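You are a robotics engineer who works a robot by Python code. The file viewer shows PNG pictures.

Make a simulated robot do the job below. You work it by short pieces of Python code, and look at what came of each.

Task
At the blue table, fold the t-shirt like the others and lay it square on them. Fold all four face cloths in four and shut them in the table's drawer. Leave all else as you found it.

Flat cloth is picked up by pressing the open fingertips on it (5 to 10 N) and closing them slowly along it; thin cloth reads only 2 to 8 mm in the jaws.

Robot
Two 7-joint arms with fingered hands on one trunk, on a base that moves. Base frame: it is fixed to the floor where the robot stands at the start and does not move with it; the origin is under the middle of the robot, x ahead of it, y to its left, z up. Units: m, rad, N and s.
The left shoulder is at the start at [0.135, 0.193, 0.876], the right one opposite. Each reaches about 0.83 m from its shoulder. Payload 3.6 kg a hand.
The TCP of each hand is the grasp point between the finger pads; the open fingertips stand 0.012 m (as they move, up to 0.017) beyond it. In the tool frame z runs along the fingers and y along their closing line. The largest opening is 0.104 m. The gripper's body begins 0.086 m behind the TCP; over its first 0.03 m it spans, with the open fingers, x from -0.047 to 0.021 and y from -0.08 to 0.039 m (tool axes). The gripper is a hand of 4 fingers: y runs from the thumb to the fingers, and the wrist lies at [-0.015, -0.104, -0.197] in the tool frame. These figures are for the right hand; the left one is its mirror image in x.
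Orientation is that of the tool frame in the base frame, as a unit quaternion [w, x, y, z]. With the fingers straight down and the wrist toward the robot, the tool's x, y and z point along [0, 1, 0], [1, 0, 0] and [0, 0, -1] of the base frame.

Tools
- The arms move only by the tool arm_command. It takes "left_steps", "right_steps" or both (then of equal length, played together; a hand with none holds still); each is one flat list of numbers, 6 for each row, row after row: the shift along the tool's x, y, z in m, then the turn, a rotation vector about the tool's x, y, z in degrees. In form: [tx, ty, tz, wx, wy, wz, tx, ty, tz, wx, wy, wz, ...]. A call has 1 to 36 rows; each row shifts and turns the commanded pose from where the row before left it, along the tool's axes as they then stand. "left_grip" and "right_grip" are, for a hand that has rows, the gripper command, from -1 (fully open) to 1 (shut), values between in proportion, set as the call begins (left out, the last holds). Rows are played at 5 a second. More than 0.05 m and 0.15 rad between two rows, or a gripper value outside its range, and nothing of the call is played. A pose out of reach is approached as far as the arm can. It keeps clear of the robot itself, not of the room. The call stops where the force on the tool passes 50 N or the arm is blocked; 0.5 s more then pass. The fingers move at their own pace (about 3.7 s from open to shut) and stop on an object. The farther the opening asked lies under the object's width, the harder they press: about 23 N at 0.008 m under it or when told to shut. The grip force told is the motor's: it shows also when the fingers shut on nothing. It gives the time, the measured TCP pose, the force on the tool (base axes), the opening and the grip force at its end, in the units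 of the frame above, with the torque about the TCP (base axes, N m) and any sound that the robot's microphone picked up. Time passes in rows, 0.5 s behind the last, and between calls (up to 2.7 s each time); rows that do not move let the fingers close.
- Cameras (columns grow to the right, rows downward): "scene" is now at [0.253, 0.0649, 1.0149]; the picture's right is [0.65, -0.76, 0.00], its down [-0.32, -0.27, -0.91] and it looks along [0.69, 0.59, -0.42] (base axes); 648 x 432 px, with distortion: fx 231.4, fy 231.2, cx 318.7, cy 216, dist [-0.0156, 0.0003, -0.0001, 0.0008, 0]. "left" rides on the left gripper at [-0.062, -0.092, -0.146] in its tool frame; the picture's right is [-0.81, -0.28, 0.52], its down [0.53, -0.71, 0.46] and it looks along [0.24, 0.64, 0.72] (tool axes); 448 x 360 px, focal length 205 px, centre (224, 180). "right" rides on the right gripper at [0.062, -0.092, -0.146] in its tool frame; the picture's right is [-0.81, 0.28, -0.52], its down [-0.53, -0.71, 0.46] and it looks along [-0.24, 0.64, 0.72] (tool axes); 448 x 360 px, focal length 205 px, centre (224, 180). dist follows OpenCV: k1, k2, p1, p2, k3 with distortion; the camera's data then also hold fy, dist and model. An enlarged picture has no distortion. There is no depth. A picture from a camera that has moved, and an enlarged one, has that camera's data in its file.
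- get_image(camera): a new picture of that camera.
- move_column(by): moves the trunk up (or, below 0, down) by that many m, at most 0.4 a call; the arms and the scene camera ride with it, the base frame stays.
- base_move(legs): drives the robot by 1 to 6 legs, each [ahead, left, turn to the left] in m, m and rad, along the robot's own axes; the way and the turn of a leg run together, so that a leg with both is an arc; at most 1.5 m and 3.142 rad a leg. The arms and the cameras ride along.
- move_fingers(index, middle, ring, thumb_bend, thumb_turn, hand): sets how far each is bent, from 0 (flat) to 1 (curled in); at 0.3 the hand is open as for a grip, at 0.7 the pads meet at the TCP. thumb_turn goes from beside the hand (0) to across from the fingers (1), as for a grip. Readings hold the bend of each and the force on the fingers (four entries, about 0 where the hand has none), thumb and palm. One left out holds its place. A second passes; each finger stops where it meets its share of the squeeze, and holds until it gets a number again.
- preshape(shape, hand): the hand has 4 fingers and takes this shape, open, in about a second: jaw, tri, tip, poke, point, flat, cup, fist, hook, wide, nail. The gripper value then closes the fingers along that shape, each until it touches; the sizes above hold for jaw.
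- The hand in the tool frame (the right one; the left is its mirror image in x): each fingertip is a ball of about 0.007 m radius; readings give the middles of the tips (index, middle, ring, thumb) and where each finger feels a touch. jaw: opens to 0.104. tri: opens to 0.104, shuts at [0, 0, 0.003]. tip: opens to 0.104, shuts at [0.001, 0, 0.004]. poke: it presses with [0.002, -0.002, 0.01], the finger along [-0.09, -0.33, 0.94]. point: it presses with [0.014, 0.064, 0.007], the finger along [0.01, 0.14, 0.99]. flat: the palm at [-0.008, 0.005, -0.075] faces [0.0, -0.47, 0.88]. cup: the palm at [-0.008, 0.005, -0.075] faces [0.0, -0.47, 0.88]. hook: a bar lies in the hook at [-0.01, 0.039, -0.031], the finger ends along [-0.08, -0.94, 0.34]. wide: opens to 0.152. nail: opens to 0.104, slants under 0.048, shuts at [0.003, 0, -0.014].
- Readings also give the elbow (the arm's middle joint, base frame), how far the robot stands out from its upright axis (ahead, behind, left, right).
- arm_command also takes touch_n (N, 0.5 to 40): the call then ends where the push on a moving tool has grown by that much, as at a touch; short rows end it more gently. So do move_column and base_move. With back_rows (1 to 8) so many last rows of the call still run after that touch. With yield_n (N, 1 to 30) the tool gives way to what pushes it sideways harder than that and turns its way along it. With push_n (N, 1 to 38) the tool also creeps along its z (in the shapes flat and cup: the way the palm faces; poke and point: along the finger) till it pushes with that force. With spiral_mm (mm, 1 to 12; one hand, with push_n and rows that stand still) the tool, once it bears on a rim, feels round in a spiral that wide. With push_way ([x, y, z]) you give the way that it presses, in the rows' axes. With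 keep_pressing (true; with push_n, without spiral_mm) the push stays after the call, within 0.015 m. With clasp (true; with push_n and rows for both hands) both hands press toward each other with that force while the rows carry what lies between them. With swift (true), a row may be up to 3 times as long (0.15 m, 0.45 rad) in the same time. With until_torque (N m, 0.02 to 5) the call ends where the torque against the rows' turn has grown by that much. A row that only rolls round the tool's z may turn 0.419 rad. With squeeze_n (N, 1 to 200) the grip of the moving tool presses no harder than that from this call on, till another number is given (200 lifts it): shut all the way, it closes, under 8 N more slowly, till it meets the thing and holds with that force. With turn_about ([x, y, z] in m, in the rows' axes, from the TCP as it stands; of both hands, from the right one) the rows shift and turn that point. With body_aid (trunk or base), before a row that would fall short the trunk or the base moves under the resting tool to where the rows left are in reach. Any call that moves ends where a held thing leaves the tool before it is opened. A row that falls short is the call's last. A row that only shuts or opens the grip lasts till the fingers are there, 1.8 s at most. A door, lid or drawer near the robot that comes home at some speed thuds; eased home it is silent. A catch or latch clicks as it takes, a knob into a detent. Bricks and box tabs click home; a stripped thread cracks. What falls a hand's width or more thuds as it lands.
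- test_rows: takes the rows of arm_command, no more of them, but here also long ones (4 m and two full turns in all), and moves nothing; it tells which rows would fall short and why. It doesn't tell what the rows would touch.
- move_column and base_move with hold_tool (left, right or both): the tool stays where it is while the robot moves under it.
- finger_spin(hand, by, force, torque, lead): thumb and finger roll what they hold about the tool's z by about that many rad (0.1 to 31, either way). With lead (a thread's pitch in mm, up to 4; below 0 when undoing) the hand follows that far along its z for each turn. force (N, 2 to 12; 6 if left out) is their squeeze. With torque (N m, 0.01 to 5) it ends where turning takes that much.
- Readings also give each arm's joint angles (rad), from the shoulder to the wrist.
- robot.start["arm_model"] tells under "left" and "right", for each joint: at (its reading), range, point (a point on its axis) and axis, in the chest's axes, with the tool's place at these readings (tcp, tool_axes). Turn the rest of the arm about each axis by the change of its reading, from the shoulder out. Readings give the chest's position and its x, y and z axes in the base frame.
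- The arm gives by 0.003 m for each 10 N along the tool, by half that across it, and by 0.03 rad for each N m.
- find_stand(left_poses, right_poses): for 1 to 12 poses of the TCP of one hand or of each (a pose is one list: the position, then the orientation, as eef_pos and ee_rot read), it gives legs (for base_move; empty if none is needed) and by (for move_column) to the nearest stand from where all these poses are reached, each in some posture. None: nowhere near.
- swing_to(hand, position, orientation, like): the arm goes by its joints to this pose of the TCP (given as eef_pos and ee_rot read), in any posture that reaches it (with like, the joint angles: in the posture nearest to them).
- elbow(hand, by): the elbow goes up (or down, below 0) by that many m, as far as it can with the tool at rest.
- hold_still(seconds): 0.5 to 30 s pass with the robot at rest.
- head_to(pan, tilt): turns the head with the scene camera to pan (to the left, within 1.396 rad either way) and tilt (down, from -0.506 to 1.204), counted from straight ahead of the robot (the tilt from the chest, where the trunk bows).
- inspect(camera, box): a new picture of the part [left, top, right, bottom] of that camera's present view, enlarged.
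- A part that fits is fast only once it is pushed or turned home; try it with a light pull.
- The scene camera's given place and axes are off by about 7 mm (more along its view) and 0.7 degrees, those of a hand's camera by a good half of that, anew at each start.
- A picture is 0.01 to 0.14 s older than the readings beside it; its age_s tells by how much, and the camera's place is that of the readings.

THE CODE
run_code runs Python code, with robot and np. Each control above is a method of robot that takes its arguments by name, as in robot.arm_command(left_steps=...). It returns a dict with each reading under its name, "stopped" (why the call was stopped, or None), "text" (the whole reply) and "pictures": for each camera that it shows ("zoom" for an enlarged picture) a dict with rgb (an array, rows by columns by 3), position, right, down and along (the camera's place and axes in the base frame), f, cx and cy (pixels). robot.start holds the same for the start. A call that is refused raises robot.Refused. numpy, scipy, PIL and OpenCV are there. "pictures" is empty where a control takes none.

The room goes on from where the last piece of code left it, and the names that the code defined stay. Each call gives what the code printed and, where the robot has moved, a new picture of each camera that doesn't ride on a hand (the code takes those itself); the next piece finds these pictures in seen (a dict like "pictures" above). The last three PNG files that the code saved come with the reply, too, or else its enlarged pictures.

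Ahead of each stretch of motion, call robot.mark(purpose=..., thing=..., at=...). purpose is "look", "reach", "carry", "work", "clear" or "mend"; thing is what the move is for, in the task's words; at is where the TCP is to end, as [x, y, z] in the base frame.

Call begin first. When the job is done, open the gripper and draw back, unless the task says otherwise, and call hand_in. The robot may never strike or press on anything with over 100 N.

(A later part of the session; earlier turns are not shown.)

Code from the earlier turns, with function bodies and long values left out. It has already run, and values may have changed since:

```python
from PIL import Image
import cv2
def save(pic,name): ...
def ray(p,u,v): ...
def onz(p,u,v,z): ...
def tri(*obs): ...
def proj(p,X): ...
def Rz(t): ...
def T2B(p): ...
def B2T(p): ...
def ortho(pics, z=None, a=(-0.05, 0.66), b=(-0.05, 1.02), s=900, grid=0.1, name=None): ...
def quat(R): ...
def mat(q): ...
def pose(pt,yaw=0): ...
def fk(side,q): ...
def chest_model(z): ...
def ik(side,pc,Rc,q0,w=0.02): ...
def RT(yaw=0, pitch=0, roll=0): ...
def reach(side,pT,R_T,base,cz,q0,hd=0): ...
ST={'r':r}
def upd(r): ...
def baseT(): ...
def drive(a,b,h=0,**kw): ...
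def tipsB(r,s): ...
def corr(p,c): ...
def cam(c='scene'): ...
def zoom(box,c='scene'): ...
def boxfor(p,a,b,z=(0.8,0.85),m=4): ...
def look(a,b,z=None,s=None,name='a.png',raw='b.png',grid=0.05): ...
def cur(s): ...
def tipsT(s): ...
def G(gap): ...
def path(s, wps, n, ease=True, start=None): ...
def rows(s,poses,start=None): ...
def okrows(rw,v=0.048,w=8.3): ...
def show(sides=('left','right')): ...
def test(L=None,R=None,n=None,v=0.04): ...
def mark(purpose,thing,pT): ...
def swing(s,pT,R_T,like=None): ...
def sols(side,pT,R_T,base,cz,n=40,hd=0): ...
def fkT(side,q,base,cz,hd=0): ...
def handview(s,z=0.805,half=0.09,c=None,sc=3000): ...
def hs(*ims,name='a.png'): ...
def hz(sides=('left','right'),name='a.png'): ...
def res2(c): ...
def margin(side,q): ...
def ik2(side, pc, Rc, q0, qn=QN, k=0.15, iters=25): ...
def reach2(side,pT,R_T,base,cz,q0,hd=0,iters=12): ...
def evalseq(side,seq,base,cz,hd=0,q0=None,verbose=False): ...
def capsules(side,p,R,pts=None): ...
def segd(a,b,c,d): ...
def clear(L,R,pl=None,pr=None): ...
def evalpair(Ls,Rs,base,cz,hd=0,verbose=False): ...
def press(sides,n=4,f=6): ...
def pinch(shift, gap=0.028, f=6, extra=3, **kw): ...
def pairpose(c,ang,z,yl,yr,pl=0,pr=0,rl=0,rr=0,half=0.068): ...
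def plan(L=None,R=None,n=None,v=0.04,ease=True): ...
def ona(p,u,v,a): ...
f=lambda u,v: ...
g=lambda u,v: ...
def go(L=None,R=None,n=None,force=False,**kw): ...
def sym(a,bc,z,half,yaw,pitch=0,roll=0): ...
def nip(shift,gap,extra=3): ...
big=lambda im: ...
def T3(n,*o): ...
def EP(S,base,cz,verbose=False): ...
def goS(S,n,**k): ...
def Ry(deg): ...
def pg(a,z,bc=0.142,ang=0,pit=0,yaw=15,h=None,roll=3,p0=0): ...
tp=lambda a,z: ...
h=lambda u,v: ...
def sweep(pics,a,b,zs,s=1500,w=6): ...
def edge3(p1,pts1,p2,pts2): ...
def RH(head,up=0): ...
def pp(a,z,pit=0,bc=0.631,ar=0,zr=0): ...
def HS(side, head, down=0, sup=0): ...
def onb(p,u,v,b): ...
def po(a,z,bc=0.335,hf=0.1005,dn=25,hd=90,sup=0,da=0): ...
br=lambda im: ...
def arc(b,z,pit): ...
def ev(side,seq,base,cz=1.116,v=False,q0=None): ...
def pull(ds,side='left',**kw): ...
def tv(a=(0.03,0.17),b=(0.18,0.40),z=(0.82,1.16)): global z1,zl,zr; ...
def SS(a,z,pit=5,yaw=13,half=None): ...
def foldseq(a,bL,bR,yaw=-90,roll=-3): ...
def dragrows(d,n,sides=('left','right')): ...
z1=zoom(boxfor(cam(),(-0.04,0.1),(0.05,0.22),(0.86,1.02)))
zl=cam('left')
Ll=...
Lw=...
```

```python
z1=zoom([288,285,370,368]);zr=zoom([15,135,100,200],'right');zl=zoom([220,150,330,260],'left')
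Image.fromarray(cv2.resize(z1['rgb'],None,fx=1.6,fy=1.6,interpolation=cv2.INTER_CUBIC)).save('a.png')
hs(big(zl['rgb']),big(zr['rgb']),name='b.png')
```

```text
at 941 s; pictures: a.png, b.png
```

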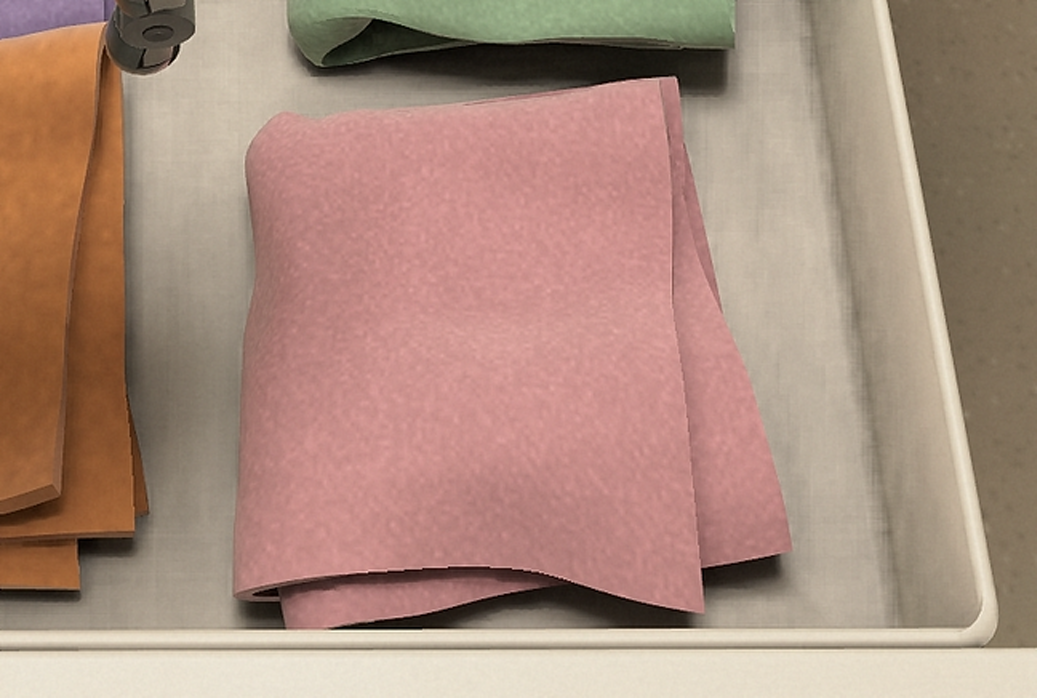

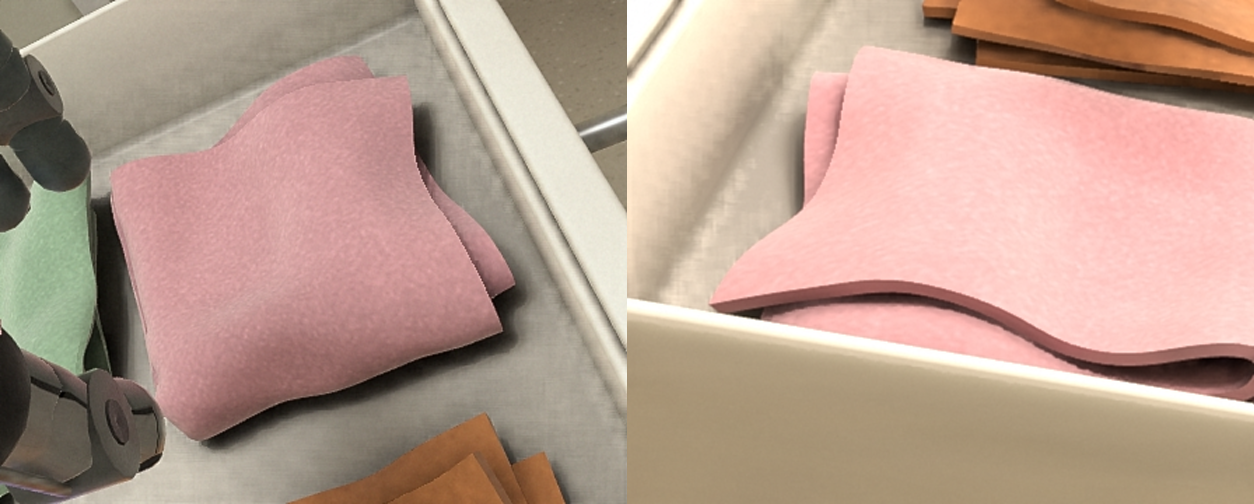

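```python
print('pink L1 right edge');edge3(z1,[h(662,90),h(670,190),h(672,290),h(680,370),h(690,450),h(696,530),h(703,610)],zr,[g(1254,345),g(1190,342),g(1120,350),g(1070,345),g(1010,315),g(950,290),g(890,280),g(820,285),g(760,295),g(712,302)])
T3('L1 corner',(z1,*h(703,611)),(zl,*f(406,77)),(zr,*g(712,303)))
T3('L2 corner',(z1,*h(790,551)),(zl,*f(364,58)))
T3('far corner',(z1,*h(676,77)),(zl,*f(112,166)))
T3('fold near',(z1,*h(234,590)),(zl,*f(502,330)))
z2=zoom([215,280,295,362]);zr2=zoom([60,110,130,170],'right');hs(big(z2['rgb']),big(zr2['rgb']),name='c.png')
```

```text
pink L1 right edge
   [-0.145  0.139  0.733] [0.0011, 0.0011] 0
   [-0.167  0.139  0.725] [0.0001, 0.0001] 31
   [-0.189  0.14   0.718] [0.0, 0.0] 69
   [-0.211  0.141  0.727] [0.0001, 0.0001] 104
   [-0.228  0.14   0.728] [0.0001, 0.0001] 135
   [-0.243  0.14   0.72 ] [0.0001, 0.0001] 160
   [-0.257  0.139  0.712] [0.0001, 0.0001] 191
L1 corner [-0.258  0.137  0.713] [0.002, 0.0012, 0.0017]
L2 corner [-0.247  0.118  0.715] [0.0003, 0.0003]
far corner [-0.142  0.136  0.734] [0.0009, 0.0009]
fold near [-0.253  0.246  0.713] [0.0001, 0.0001]
at 941 s; pictures: c.png
```

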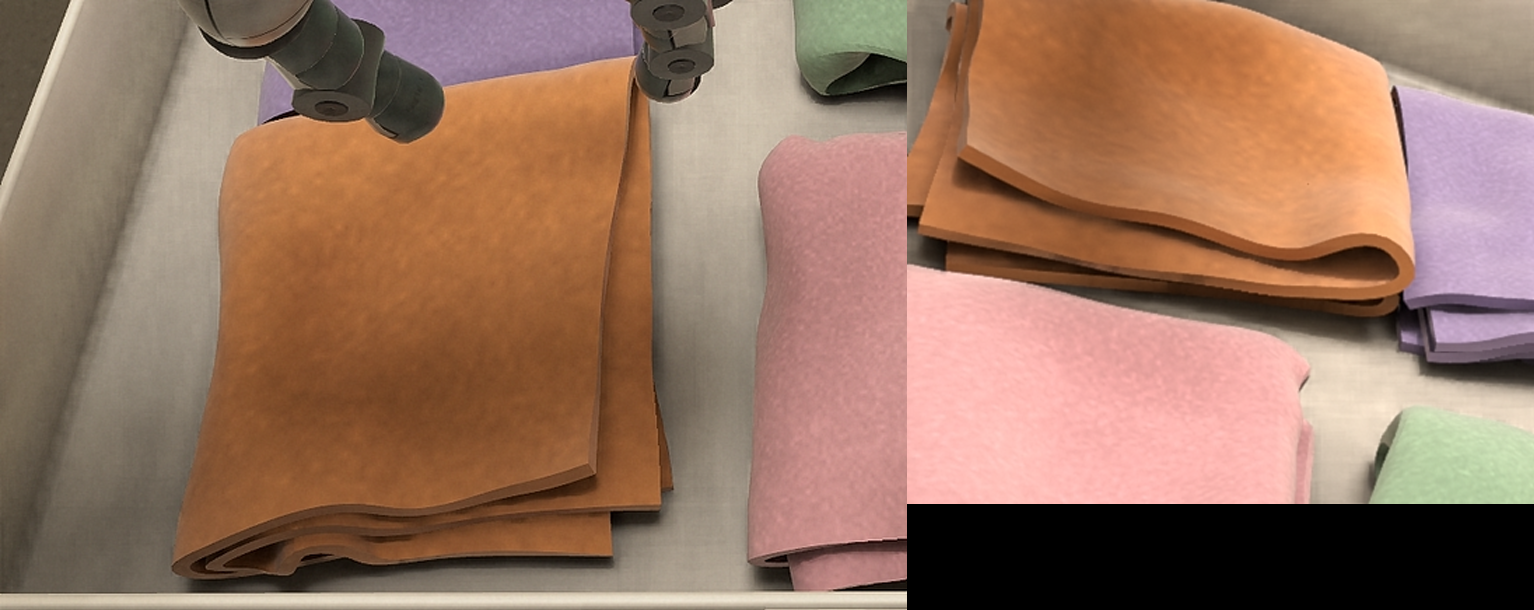

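```python
mark('mend','pink face cloth',(-0.205,0.232,0.715))
go(L=[((-0.202,0.245,0.80),RT(-88,7,-3)),((-0.205,0.232,0.757),RT(-90,7,-3))],n=7,lg=G(0.04))
hs(handview('left',z=0.705,half=0.08,c=(-0.2,0.22,0)),big(zoom([130,130,350,330],'left')['rgb']),name='c.png');print(tipsT('left'))
```

```text
left p [-0.2056  0.2323  0.7563] z [-0.06 -0.12 -0.99] y [ 0.   -0.99  0.12] F [ 0.   0.1 -0.1] gap 0.0399 gf 0.1 ff [0.0, 0.0, 0.0, 0.1, 0.0, 0.0] q [ 1.92  0.83 -1.89  2.11  1.55 -0.53 -0.44]
['t: 943.2', "left joints allow a turn about the tool's z of: [3.316, 0.0]"]
[[-0.211   0.2045  0.7563]
 [-0.1941  0.2053  0.7551]
 [-0.178   0.2041  0.7577]
 [-0.2054  0.2595  0.75  ]]
at 943 s; pictures: scene, c.png
```

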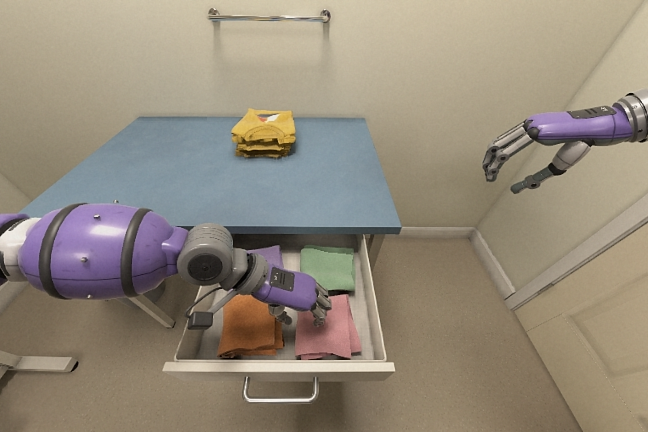

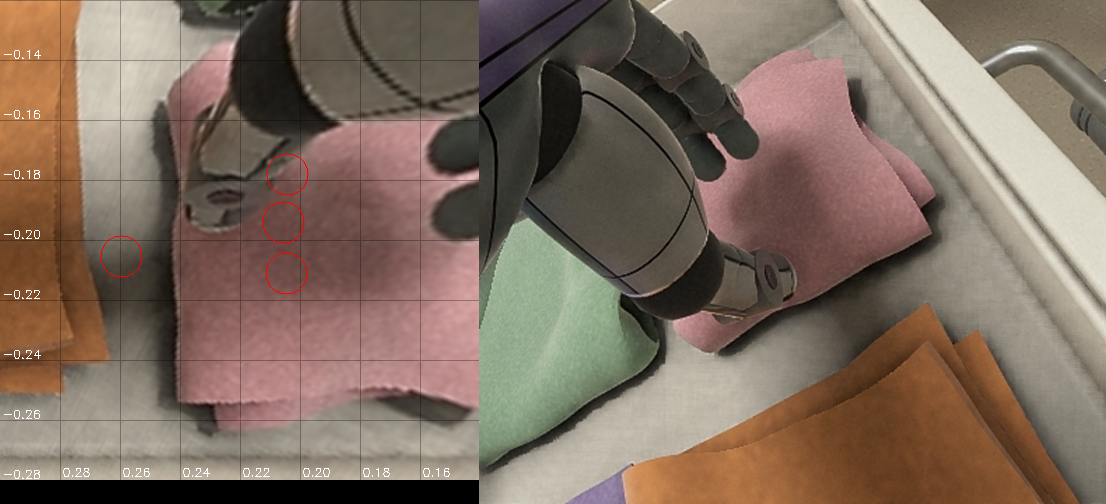

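```python
go(L=[((-0.206,0.228,0.719),RT(-90,7,-3))],n=3,quiet=True)
press(['left'],5,8)
pinch({'left':+1},0.04,7)
pc=cur('left')[0]
go(L=[((-0.204,pc[1]-0.005,0.765),RT(-90,6,-3))],n=5)
tv((-0.28,-0.1),(0.08,0.3),(0.69,0.8));hs(big(zoom([130,130,370,330],'left')['rgb']),big(zoom([0,80,160,230],'right')['rgb']),name='b.png')
```

```text
left p [-0.2064  0.2265  0.7118] z [-0.06 -0.13 -0.99] y [-0.   -0.99  0.13] F [0.2 1.4 5.2] gap 0.04 gf 0.2 ff [0.0, 0.0, 0.1, 0.0, 0.0, 0.0] q [ 1.81  0.78 -1.9   2.01  1.52 -0.47 -0.52]
['t: 945.6', "left joints allow a turn about the tool's z of: [3.316, 0.0]"]
left p [-0.2062  0.2061  0.7145] z [-0.05 -0.13 -0.99] y [-0.01 -0.99  0.13] F [0.1 0.6 6.8] gap 0.0 gf 22.6 ff [0.0, 0.0, 0.0, 0.0, 0.1, 0.0] q [ 1.81  0.73 -1.89  2.    1.44 -0.48 -0.41]
['t: 948.5', "left joints allow a turn about the tool's z of: [3.316, 0.0]"]
left p [-0.2044  0.2017  0.7623] z [-0.05 -0.11 -0.99] y [ 0.   -0.99  0.1 ] F [ 0.1  0.2 -0.1] gap 0.0 gf 23.6 ff [0.0, 0.0, 0.0, 0.0, 0.0, 0.0] q [ 1.89  0.74 -1.83  2.1   1.44 -0.58 -0.28]
['t: 949.9', "left joints allow a turn about the tool's z of: [3.142, -2.618]"]
at 950 s; pictures: scene, a.png, b.png
```

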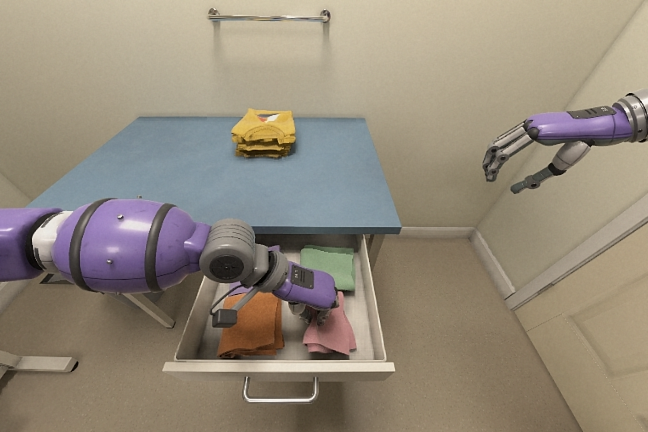

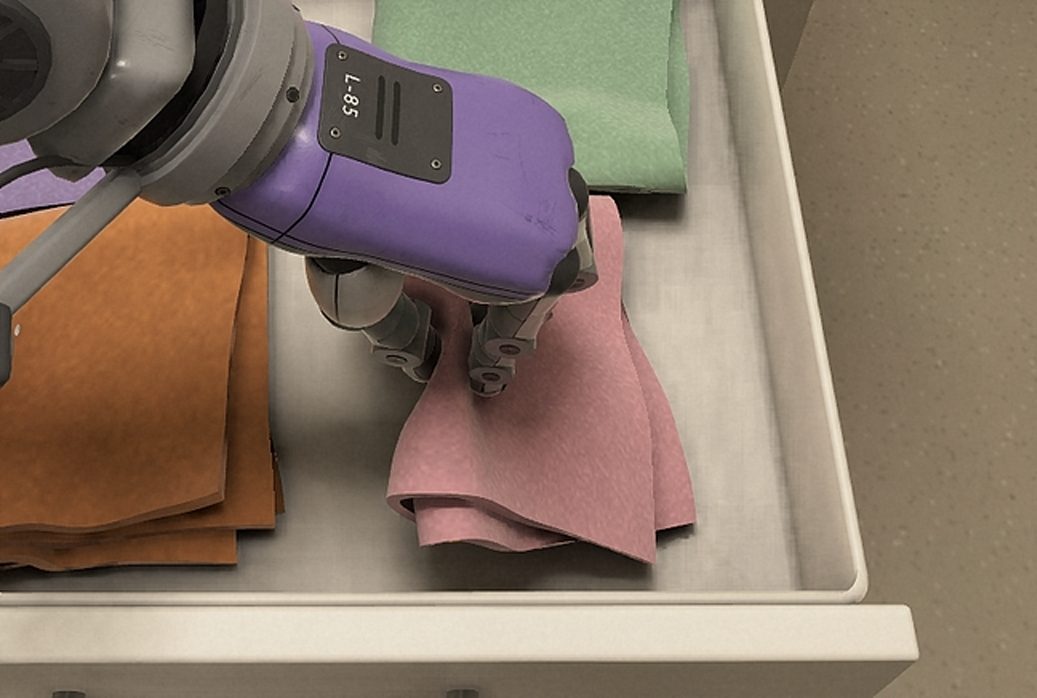

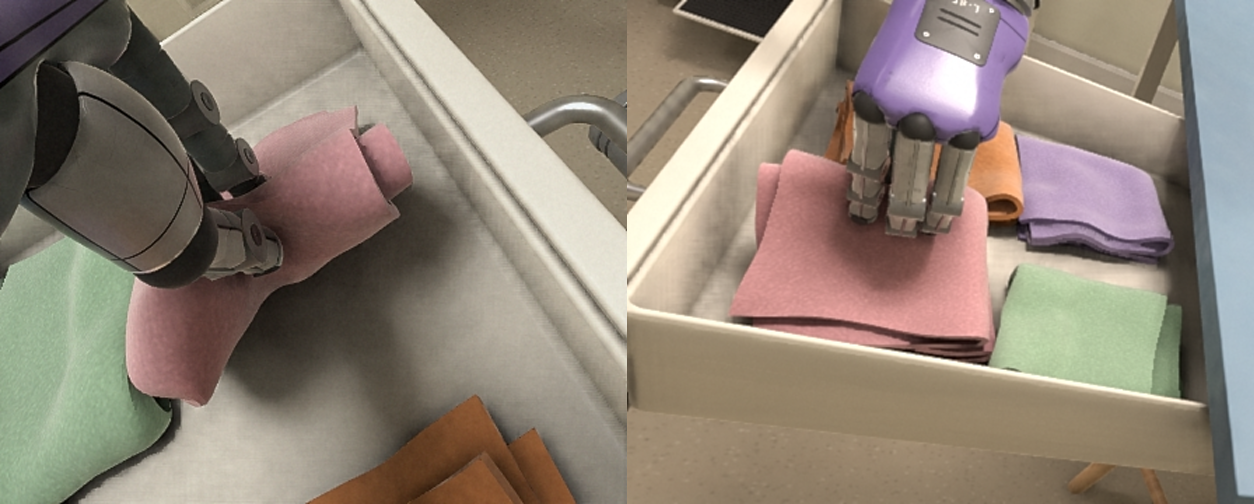

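```python
go(L=[((-0.2,0.185,0.83),RT(-90,8,-3)),((-0.175,0.16,0.925),RT(-90,12,-3))],n=8)
z1=zoom(boxfor(cam(),(-0.26,-0.1),(0.08,0.25),(0.77,0.95)));zr=zoom([0,20,200,200],'right');zl=zoom([150,160,370,340],'left')
Image.fromarray(cv2.resize(br(z1['rgb']),None,fx=1.6,fy=1.6,interpolation=cv2.INTER_CUBIC)).save('a.png')
hs(big(zl['rgb']),big(zr['rgb']),name='b.png')
```

```text
left p [-0.175   0.1596  0.9249] z [-0.05 -0.2  -0.98] y [-0.   -0.98  0.21] F [ 0.   0.3 -0.3] gap 0.0 gf 23.1 ff [0.0, 0.1, 0.1, 0.1, 0.0, 0.1] q [ 2.13  0.69 -1.58  2.1   1.8  -0.74 -0.26]
['t: 952.1', "left joints allow a turn about the tool's z of: [3.142, -3.491]"]
at 952 s; pictures: scene, a.png, b.png
```

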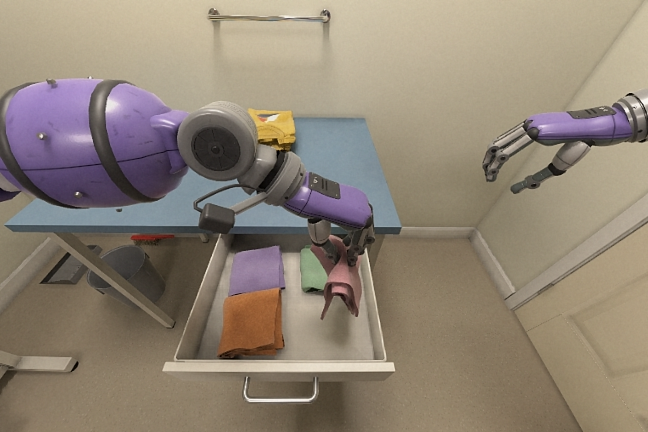

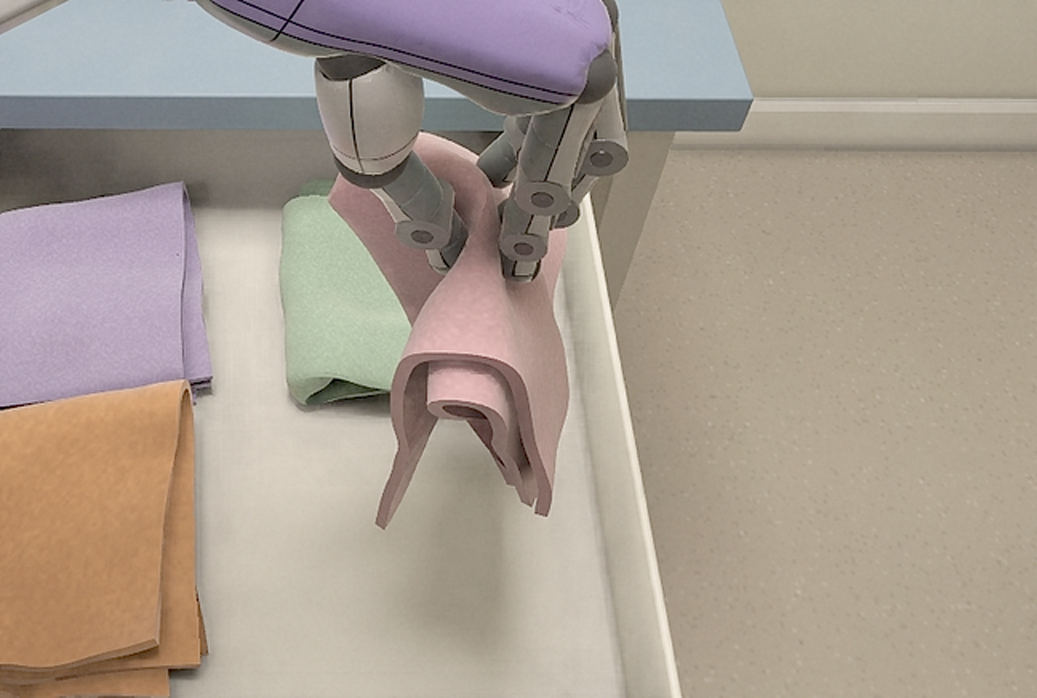

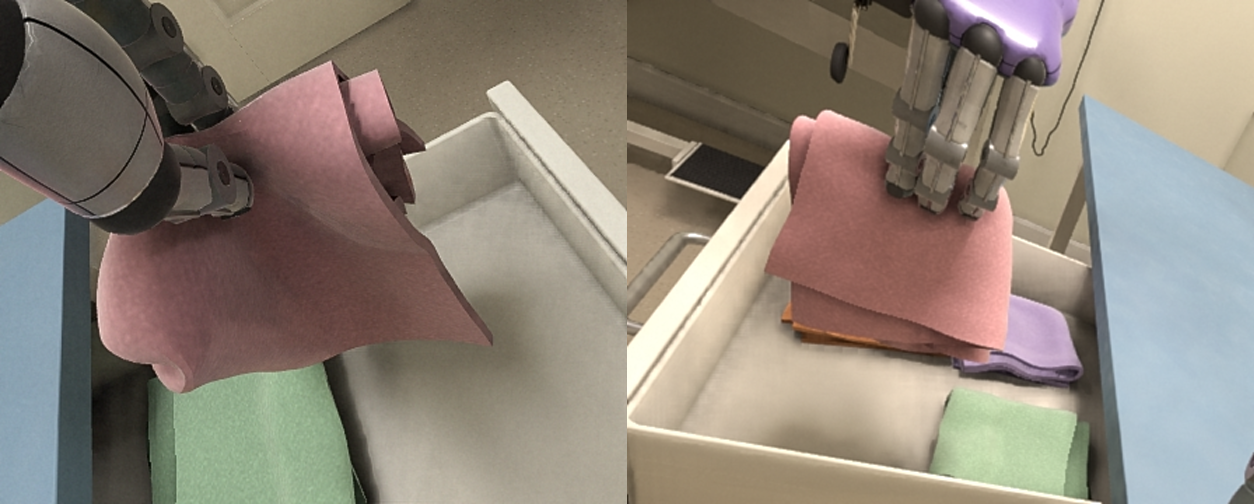

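```python
pc=cur('left')[0]
for nm,o in (('L4',[(z1,*h(382,527)),(zl,*f(491,345))]),('L3',[(z1,*h(512,485)),(zl,*f(406,212))]),('L3b',[(z1,*h(512,485)),(zl,*f(413,198))]),('L2',[(z1,*h(527,503)),(zr,*g(793,330))]),('L2b',[(z1,*h(527,503)),(zl,*f(413,198))]),('L1',[(z1,*h(543,515)),(zr,*g(766,271)),(zl,*f(424,147))]),('fold near',[(z1,*h(397,370)),(zl,*f(365,190))]),('far-left',[(z1,*h(330,200)),(zl,*f(180,392))])):
    x=T3(nm,*o);print('    rel',(x-pc).round(3))
```

```text
L4 [-0.215  0.195  0.795] [0.0005, 0.0005]
    rel [-0.04   0.035 -0.13 ]
L3 [-0.213  0.149  0.828] [0.0004, 0.0004]
    rel [-0.038 -0.01  -0.097]
L3b [-0.218  0.152  0.84 ] [0.0004, 0.0004]
    rel [-0.043 -0.008 -0.085]
L2 [-0.217  0.142  0.815] [0.0032, 0.0032]
    rel [-0.042 -0.018 -0.11 ]
L2b [-0.218  0.144  0.826] [0.0007, 0.0007]
    rel [-0.043 -0.015 -0.098]
L1 [-0.233  0.142  0.85 ] [0.0021, 0.0024, 0.0013]
    rel [-0.058 -0.018 -0.075]
fold near [-0.213  0.193  0.918] [0.0017, 0.0017]
    rel [-0.038  0.033 -0.007]
far-left [-0.145  0.215  0.908] [0.0015, 0.0015]
    rel [ 0.03   0.055 -0.017]
at 952 s; pictures: none, as the robot has not moved
```

```python
Lc=[((-0.192,0.07,0.922),RT(-90,18,-3)),((-0.199,0.028,0.895),RT(-90,20,-3)),((-0.2,0.03,0.862),RT(-90,20,-3))]
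Ll=[((-0.2,0.068,0.84),RT(-90,22,-3)),((-0.2,0.11,0.818),RT(-90,23,-3)),((-0.2,0.15,0.792),RT(-90,22,-3)),((-0.2,0.19,0.764),RT(-90,18,-3)),((-0.2,0.216,0.745),RT(-90,13,-3)),((-0.2,0.234,0.733),RT(-90,9,-3))]
print(ev('left',Lc+Ll,tuple(baseT()[:2]),q0=ST['r']['left_joint angles']))
mark('mend','pink face cloth',Ll[-1][0])
go(L=Lc,n=8,quiet=True)
zl=cam('left');z1=zoom(boxfor(cam(),(-0.28,-0.1),(-0.04,0.16),(0.69,0.9)));hs(z1['rgb'],zl['rgb'],name='c.png')
go(L=Ll,n=18)
tv((-0.28,-0.1),(0.08,0.3),(0.69,0.8));hs(big(zoom([130,130,370,330],'left')['rgb']),big(zoom([0,80,160,230],'right')['rgb']),name='b.png')
```

```text
0.46
left p [-0.2001  0.2331  0.7328] z [-0.05 -0.16 -0.99] y [ 0.   -0.99  0.16] F [0.1 0.1 0.1] gap 0.0 gf 23.0 ff [0.1, 0.0, 0.0, 0.0, 0.0, 0.0] q [ 1.87  0.83 -1.91  2.04  1.64 -0.46 -0.6 ]
['t: 959.0', "left joints allow a turn about the tool's z of: [3.316, 0.0]"]
at 959 s; pictures: scene, c.png, a.png, b.png
```

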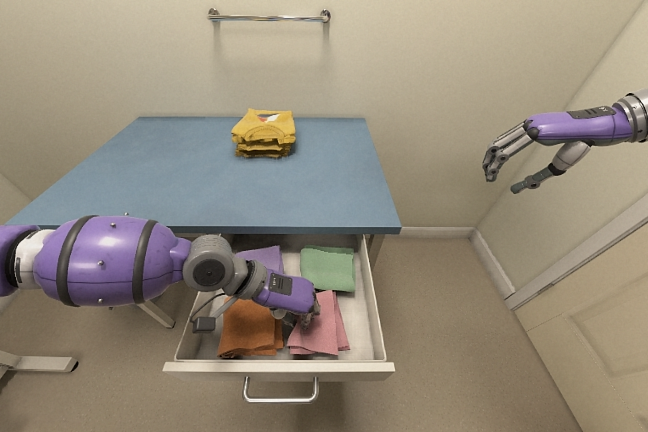

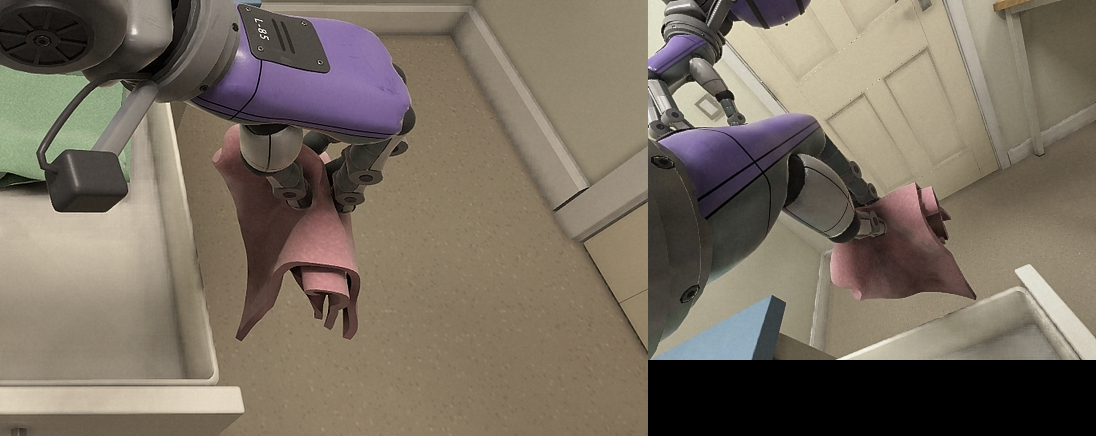

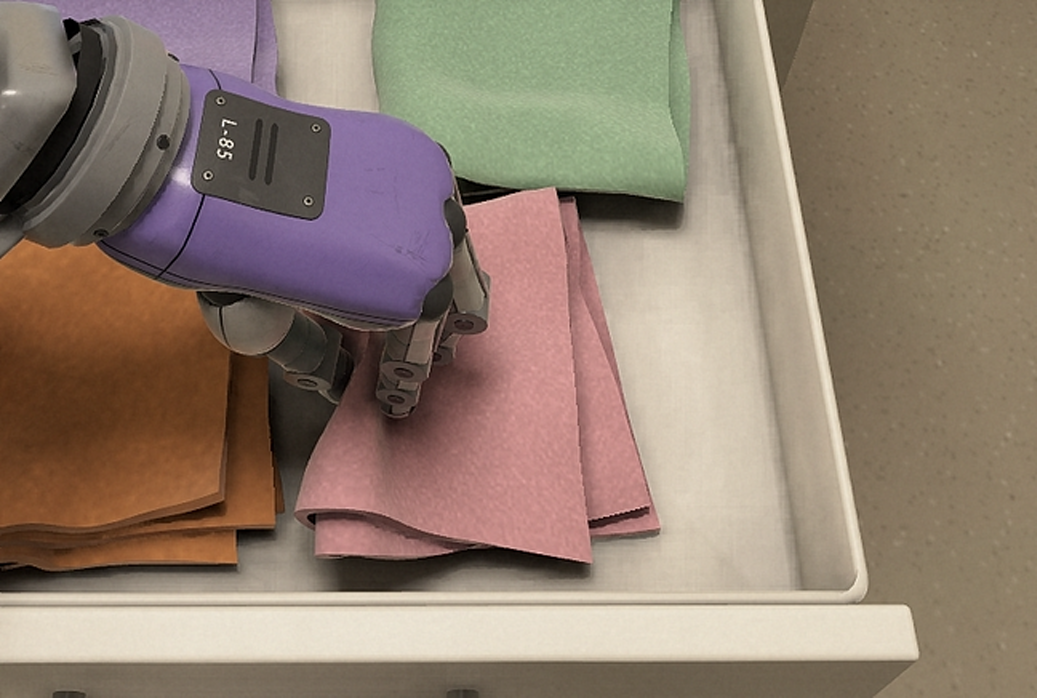

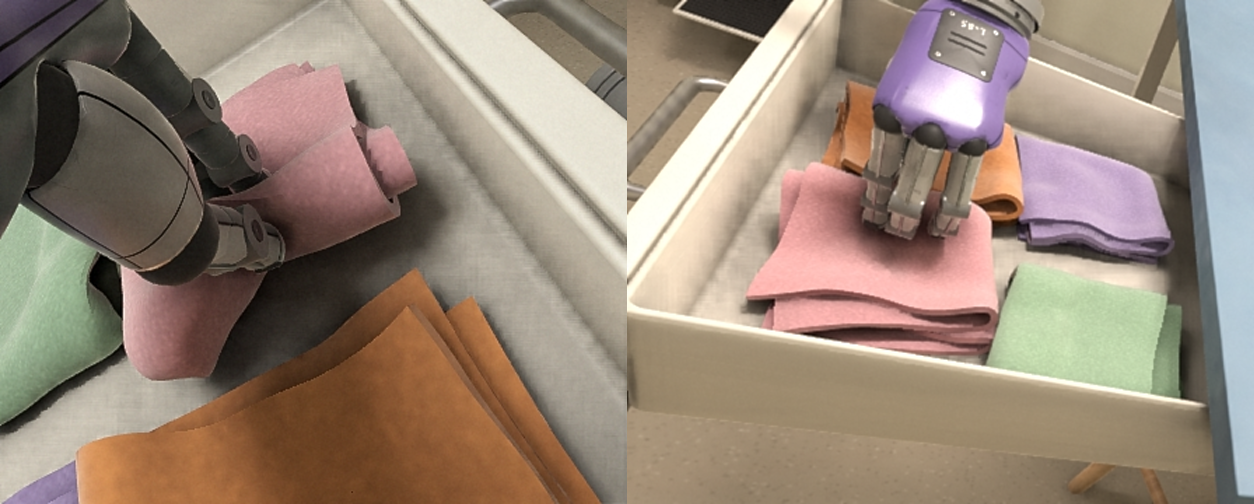

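```python
zr=zoom([20,150,105,205],'right');Image.fromarray(cv2.resize(zr['rgb'],None,fx=2.2,fy=2.2,interpolation=cv2.INTER_CUBIC)).save('a.png')
z1=zoom([285,315,360,365]);save(z1,'b.png')
```

```text
at 959 s; pictures: a.png, b.png
```

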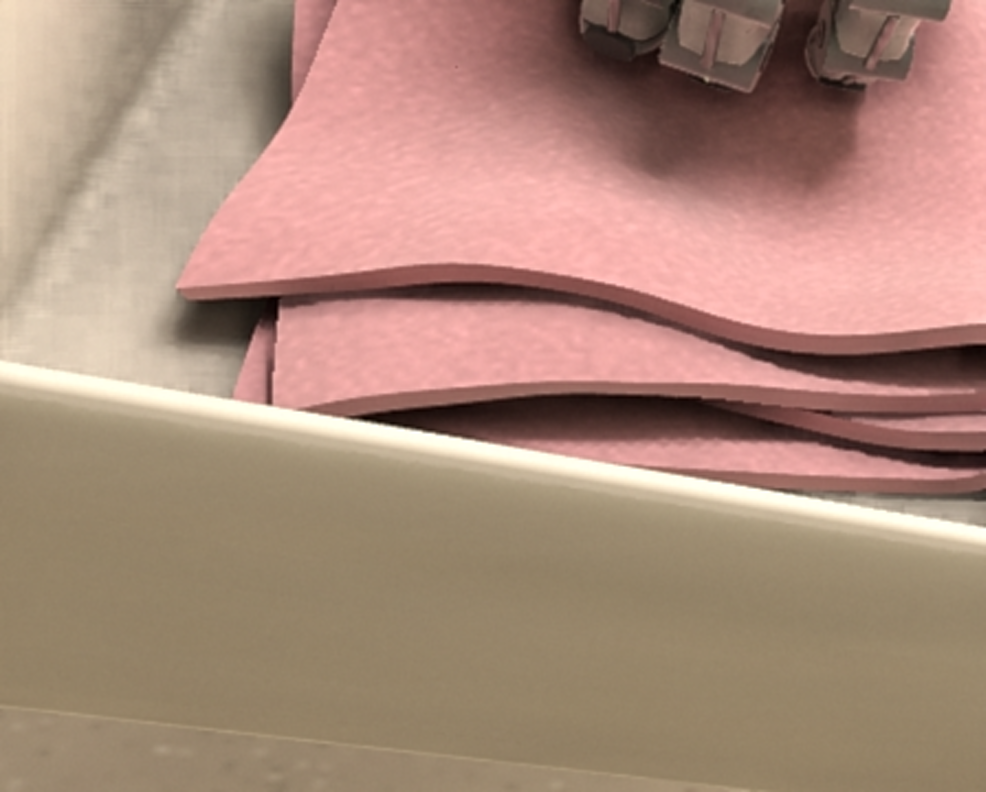

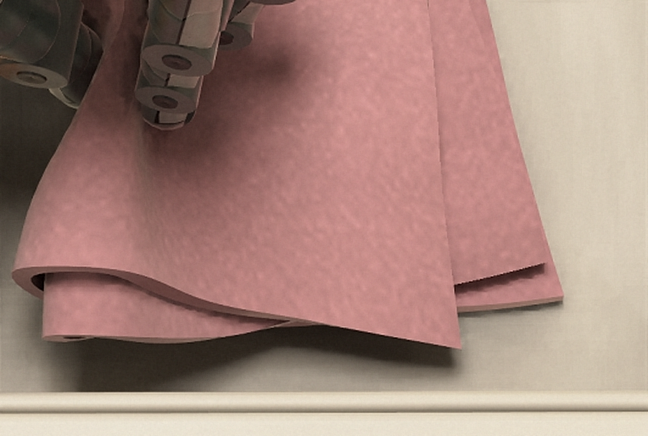

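```python
mark('clear','pink face cloth',(-0.2,0.29,0.85))
Lw=[((-0.2,0.246,0.733),RT(-90,4,-3),7),((-0.2,0.248,0.75),RT(-90,3,-3),9),((-0.2,0.252,0.795),RT(-88,4,-3),11.5),((-0.2,0.30,0.85),RT(-76,12,-3),15)]
go(L=Lw,n=15,lg=G(0.04),ease=False)
look((-0.30,0.0),(0.07,0.30),z=0.705);hs(big(zoom([200,130,350,280],'left')['rgb']),big(zoom([0,100,160,230],'right')['rgb']),name='c.png')
```

```text
left p [-0.2005  0.3008  0.8501] z [ 0.   -0.22 -0.98] y [ 0.24 -0.95  0.21] F [-0.2  0.3  0.3] gap 0.0417 gf 0.0 ff [0.1, 0.1, 0.0, 0.0, 0.0, 0.0] q [ 2.1   1.23 -1.85  2.35  1.69 -0.54 -0.39]
['t: 962.4', "left joints allow a turn about the tool's z of: [3.316, 0.0]"]
at 962 s; pictures: scene, a.png, b.png, c.png
```

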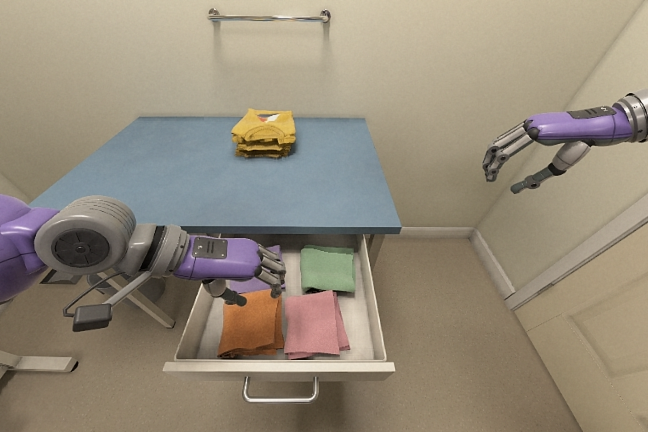

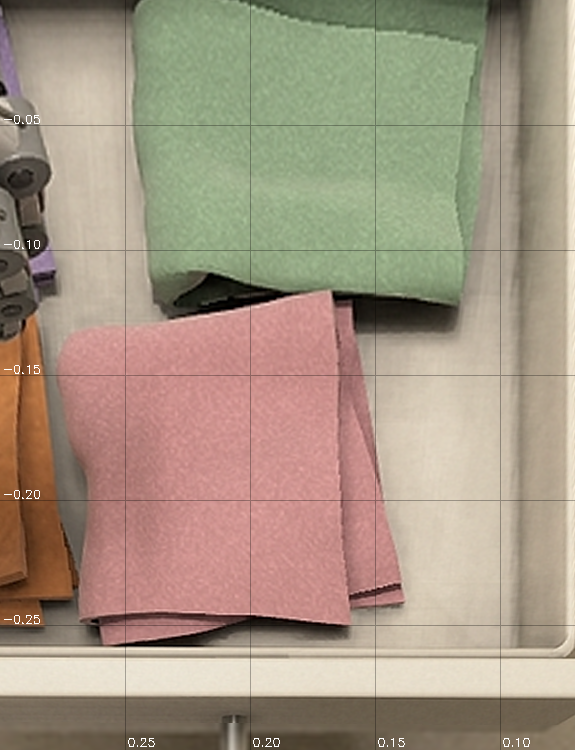

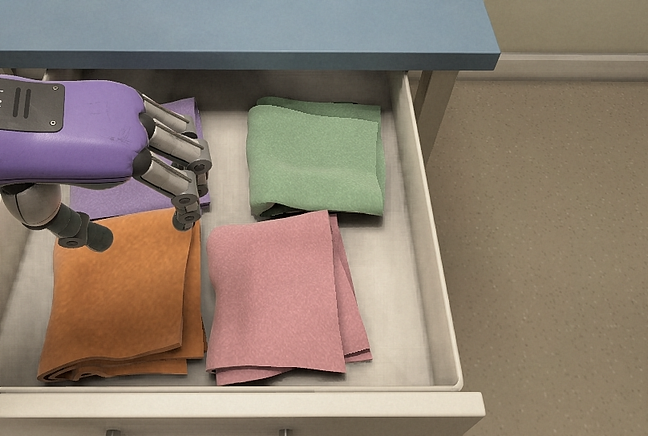

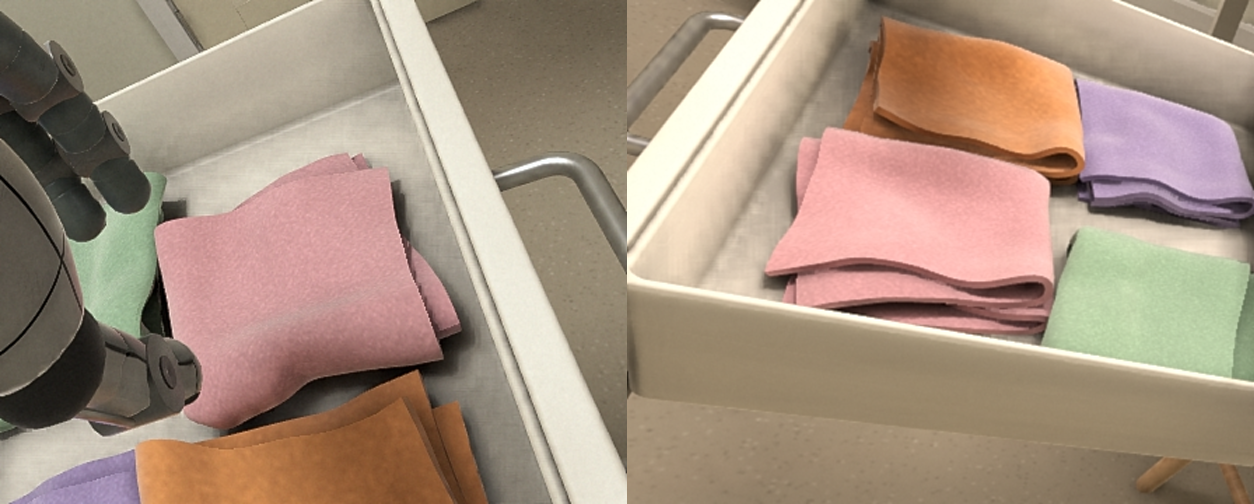

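```python
zr=zoom([25,150,125,215],'right');zl=zoom([235,150,330,260],'left');z1=zoom([280,283,360,365])
hs(cv2.resize(br(zr['rgb']),None,fx=1.8,fy=1.8,interpolation=cv2.INTER_CUBIC),big(zl['rgb']),name='a.png')
Image.fromarray(cv2.resize(z1['rgb'],None,fx=1.6,fy=1.6,interpolation=cv2.INTER_CUBIC)).save('b.png')
z3=zoom([295,240,362,300]);zr3=zoom([105,140,165,215],'right');hs(z3['rgb'],zr3['rgb'],name='c.png')
```

```text
at 962 s; pictures: a.png, b.png, c.png
```

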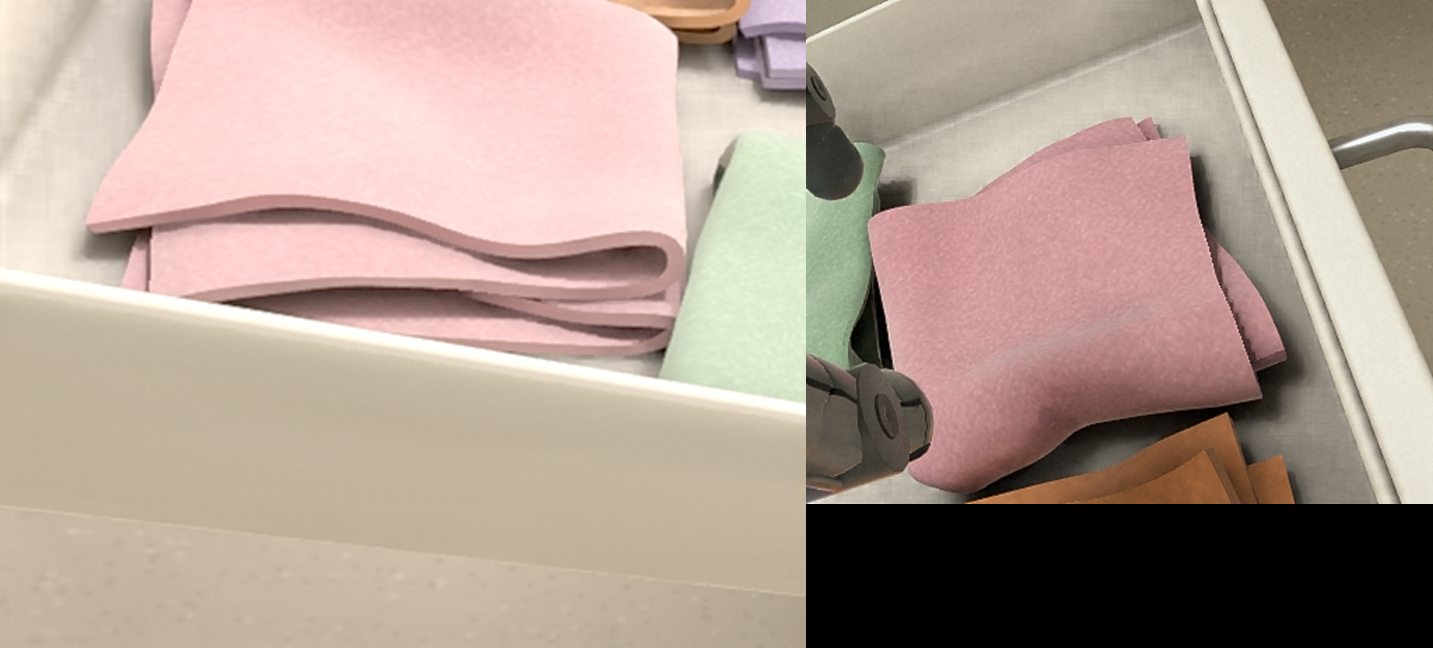

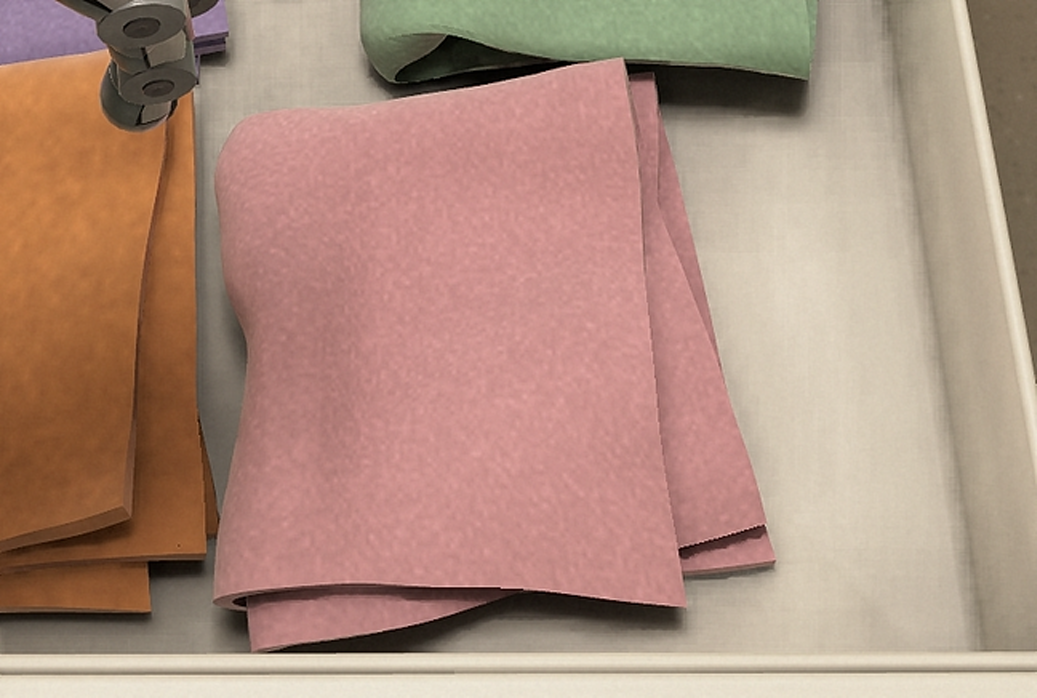

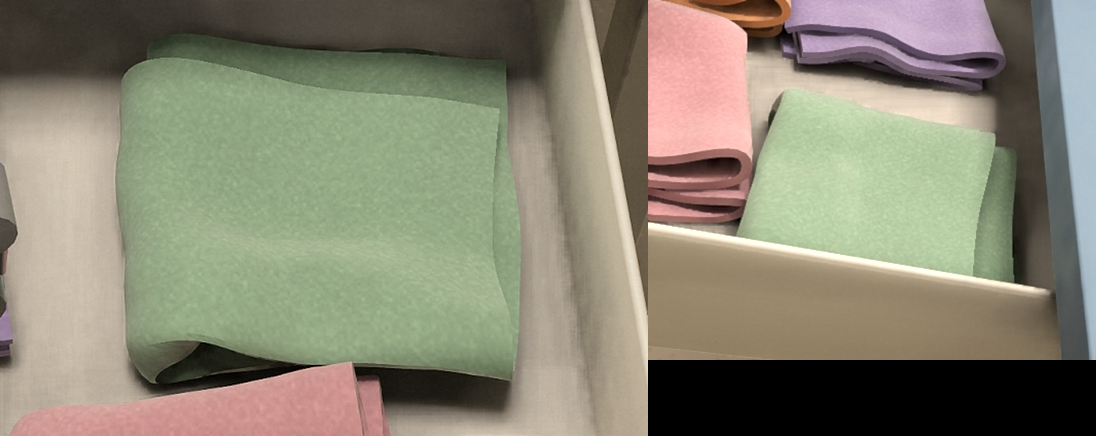

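```python
zr=zoom([38,168,100,205],'right')
im=np.asarray(zr['rgb']).astype(float);im=np.clip((im/255.)**0.75*255*1.0,0,255).astype(np.uint8)
lab=cv2.cvtColor(im,cv2.COLOR_RGB2LAB);lab[...,0]=cv2.createCLAHE(4,(4,4)).apply(lab[...,0]);im=cv2.cvtColor(lab,cv2.COLOR_LAB2RGB)
Image.fromarray(cv2.resize(im,None,fx=2.3,fy=2.3,interpolation=cv2.INTER_CUBIC)).save('a.png')
z1=zoom([300,315,356,362]);im=np.asarray(z1['rgb']).astype(np.uint8)
lab=cv2.cvtColor(im,cv2.COLOR_RGB2LAB);lab[...,0]=cv2.createCLAHE(4,(3,3)).apply(lab[...,0]);im=cv2.cvtColor(lab,cv2.COLOR_LAB2RGB)
Image.fromarray(cv2.resize(im,None,fx=1.5,fy=1.5,interpolation=cv2.INTER_CUBIC)).save('b.png')
print(B2T(zr['position']).round(3),B2T(z1['position']).round(3))
```

```text
[-0.162 -0.196  1.1  ] [-0.367  0.208  1.213]
at 962 s; pictures: a.png, b.png
```

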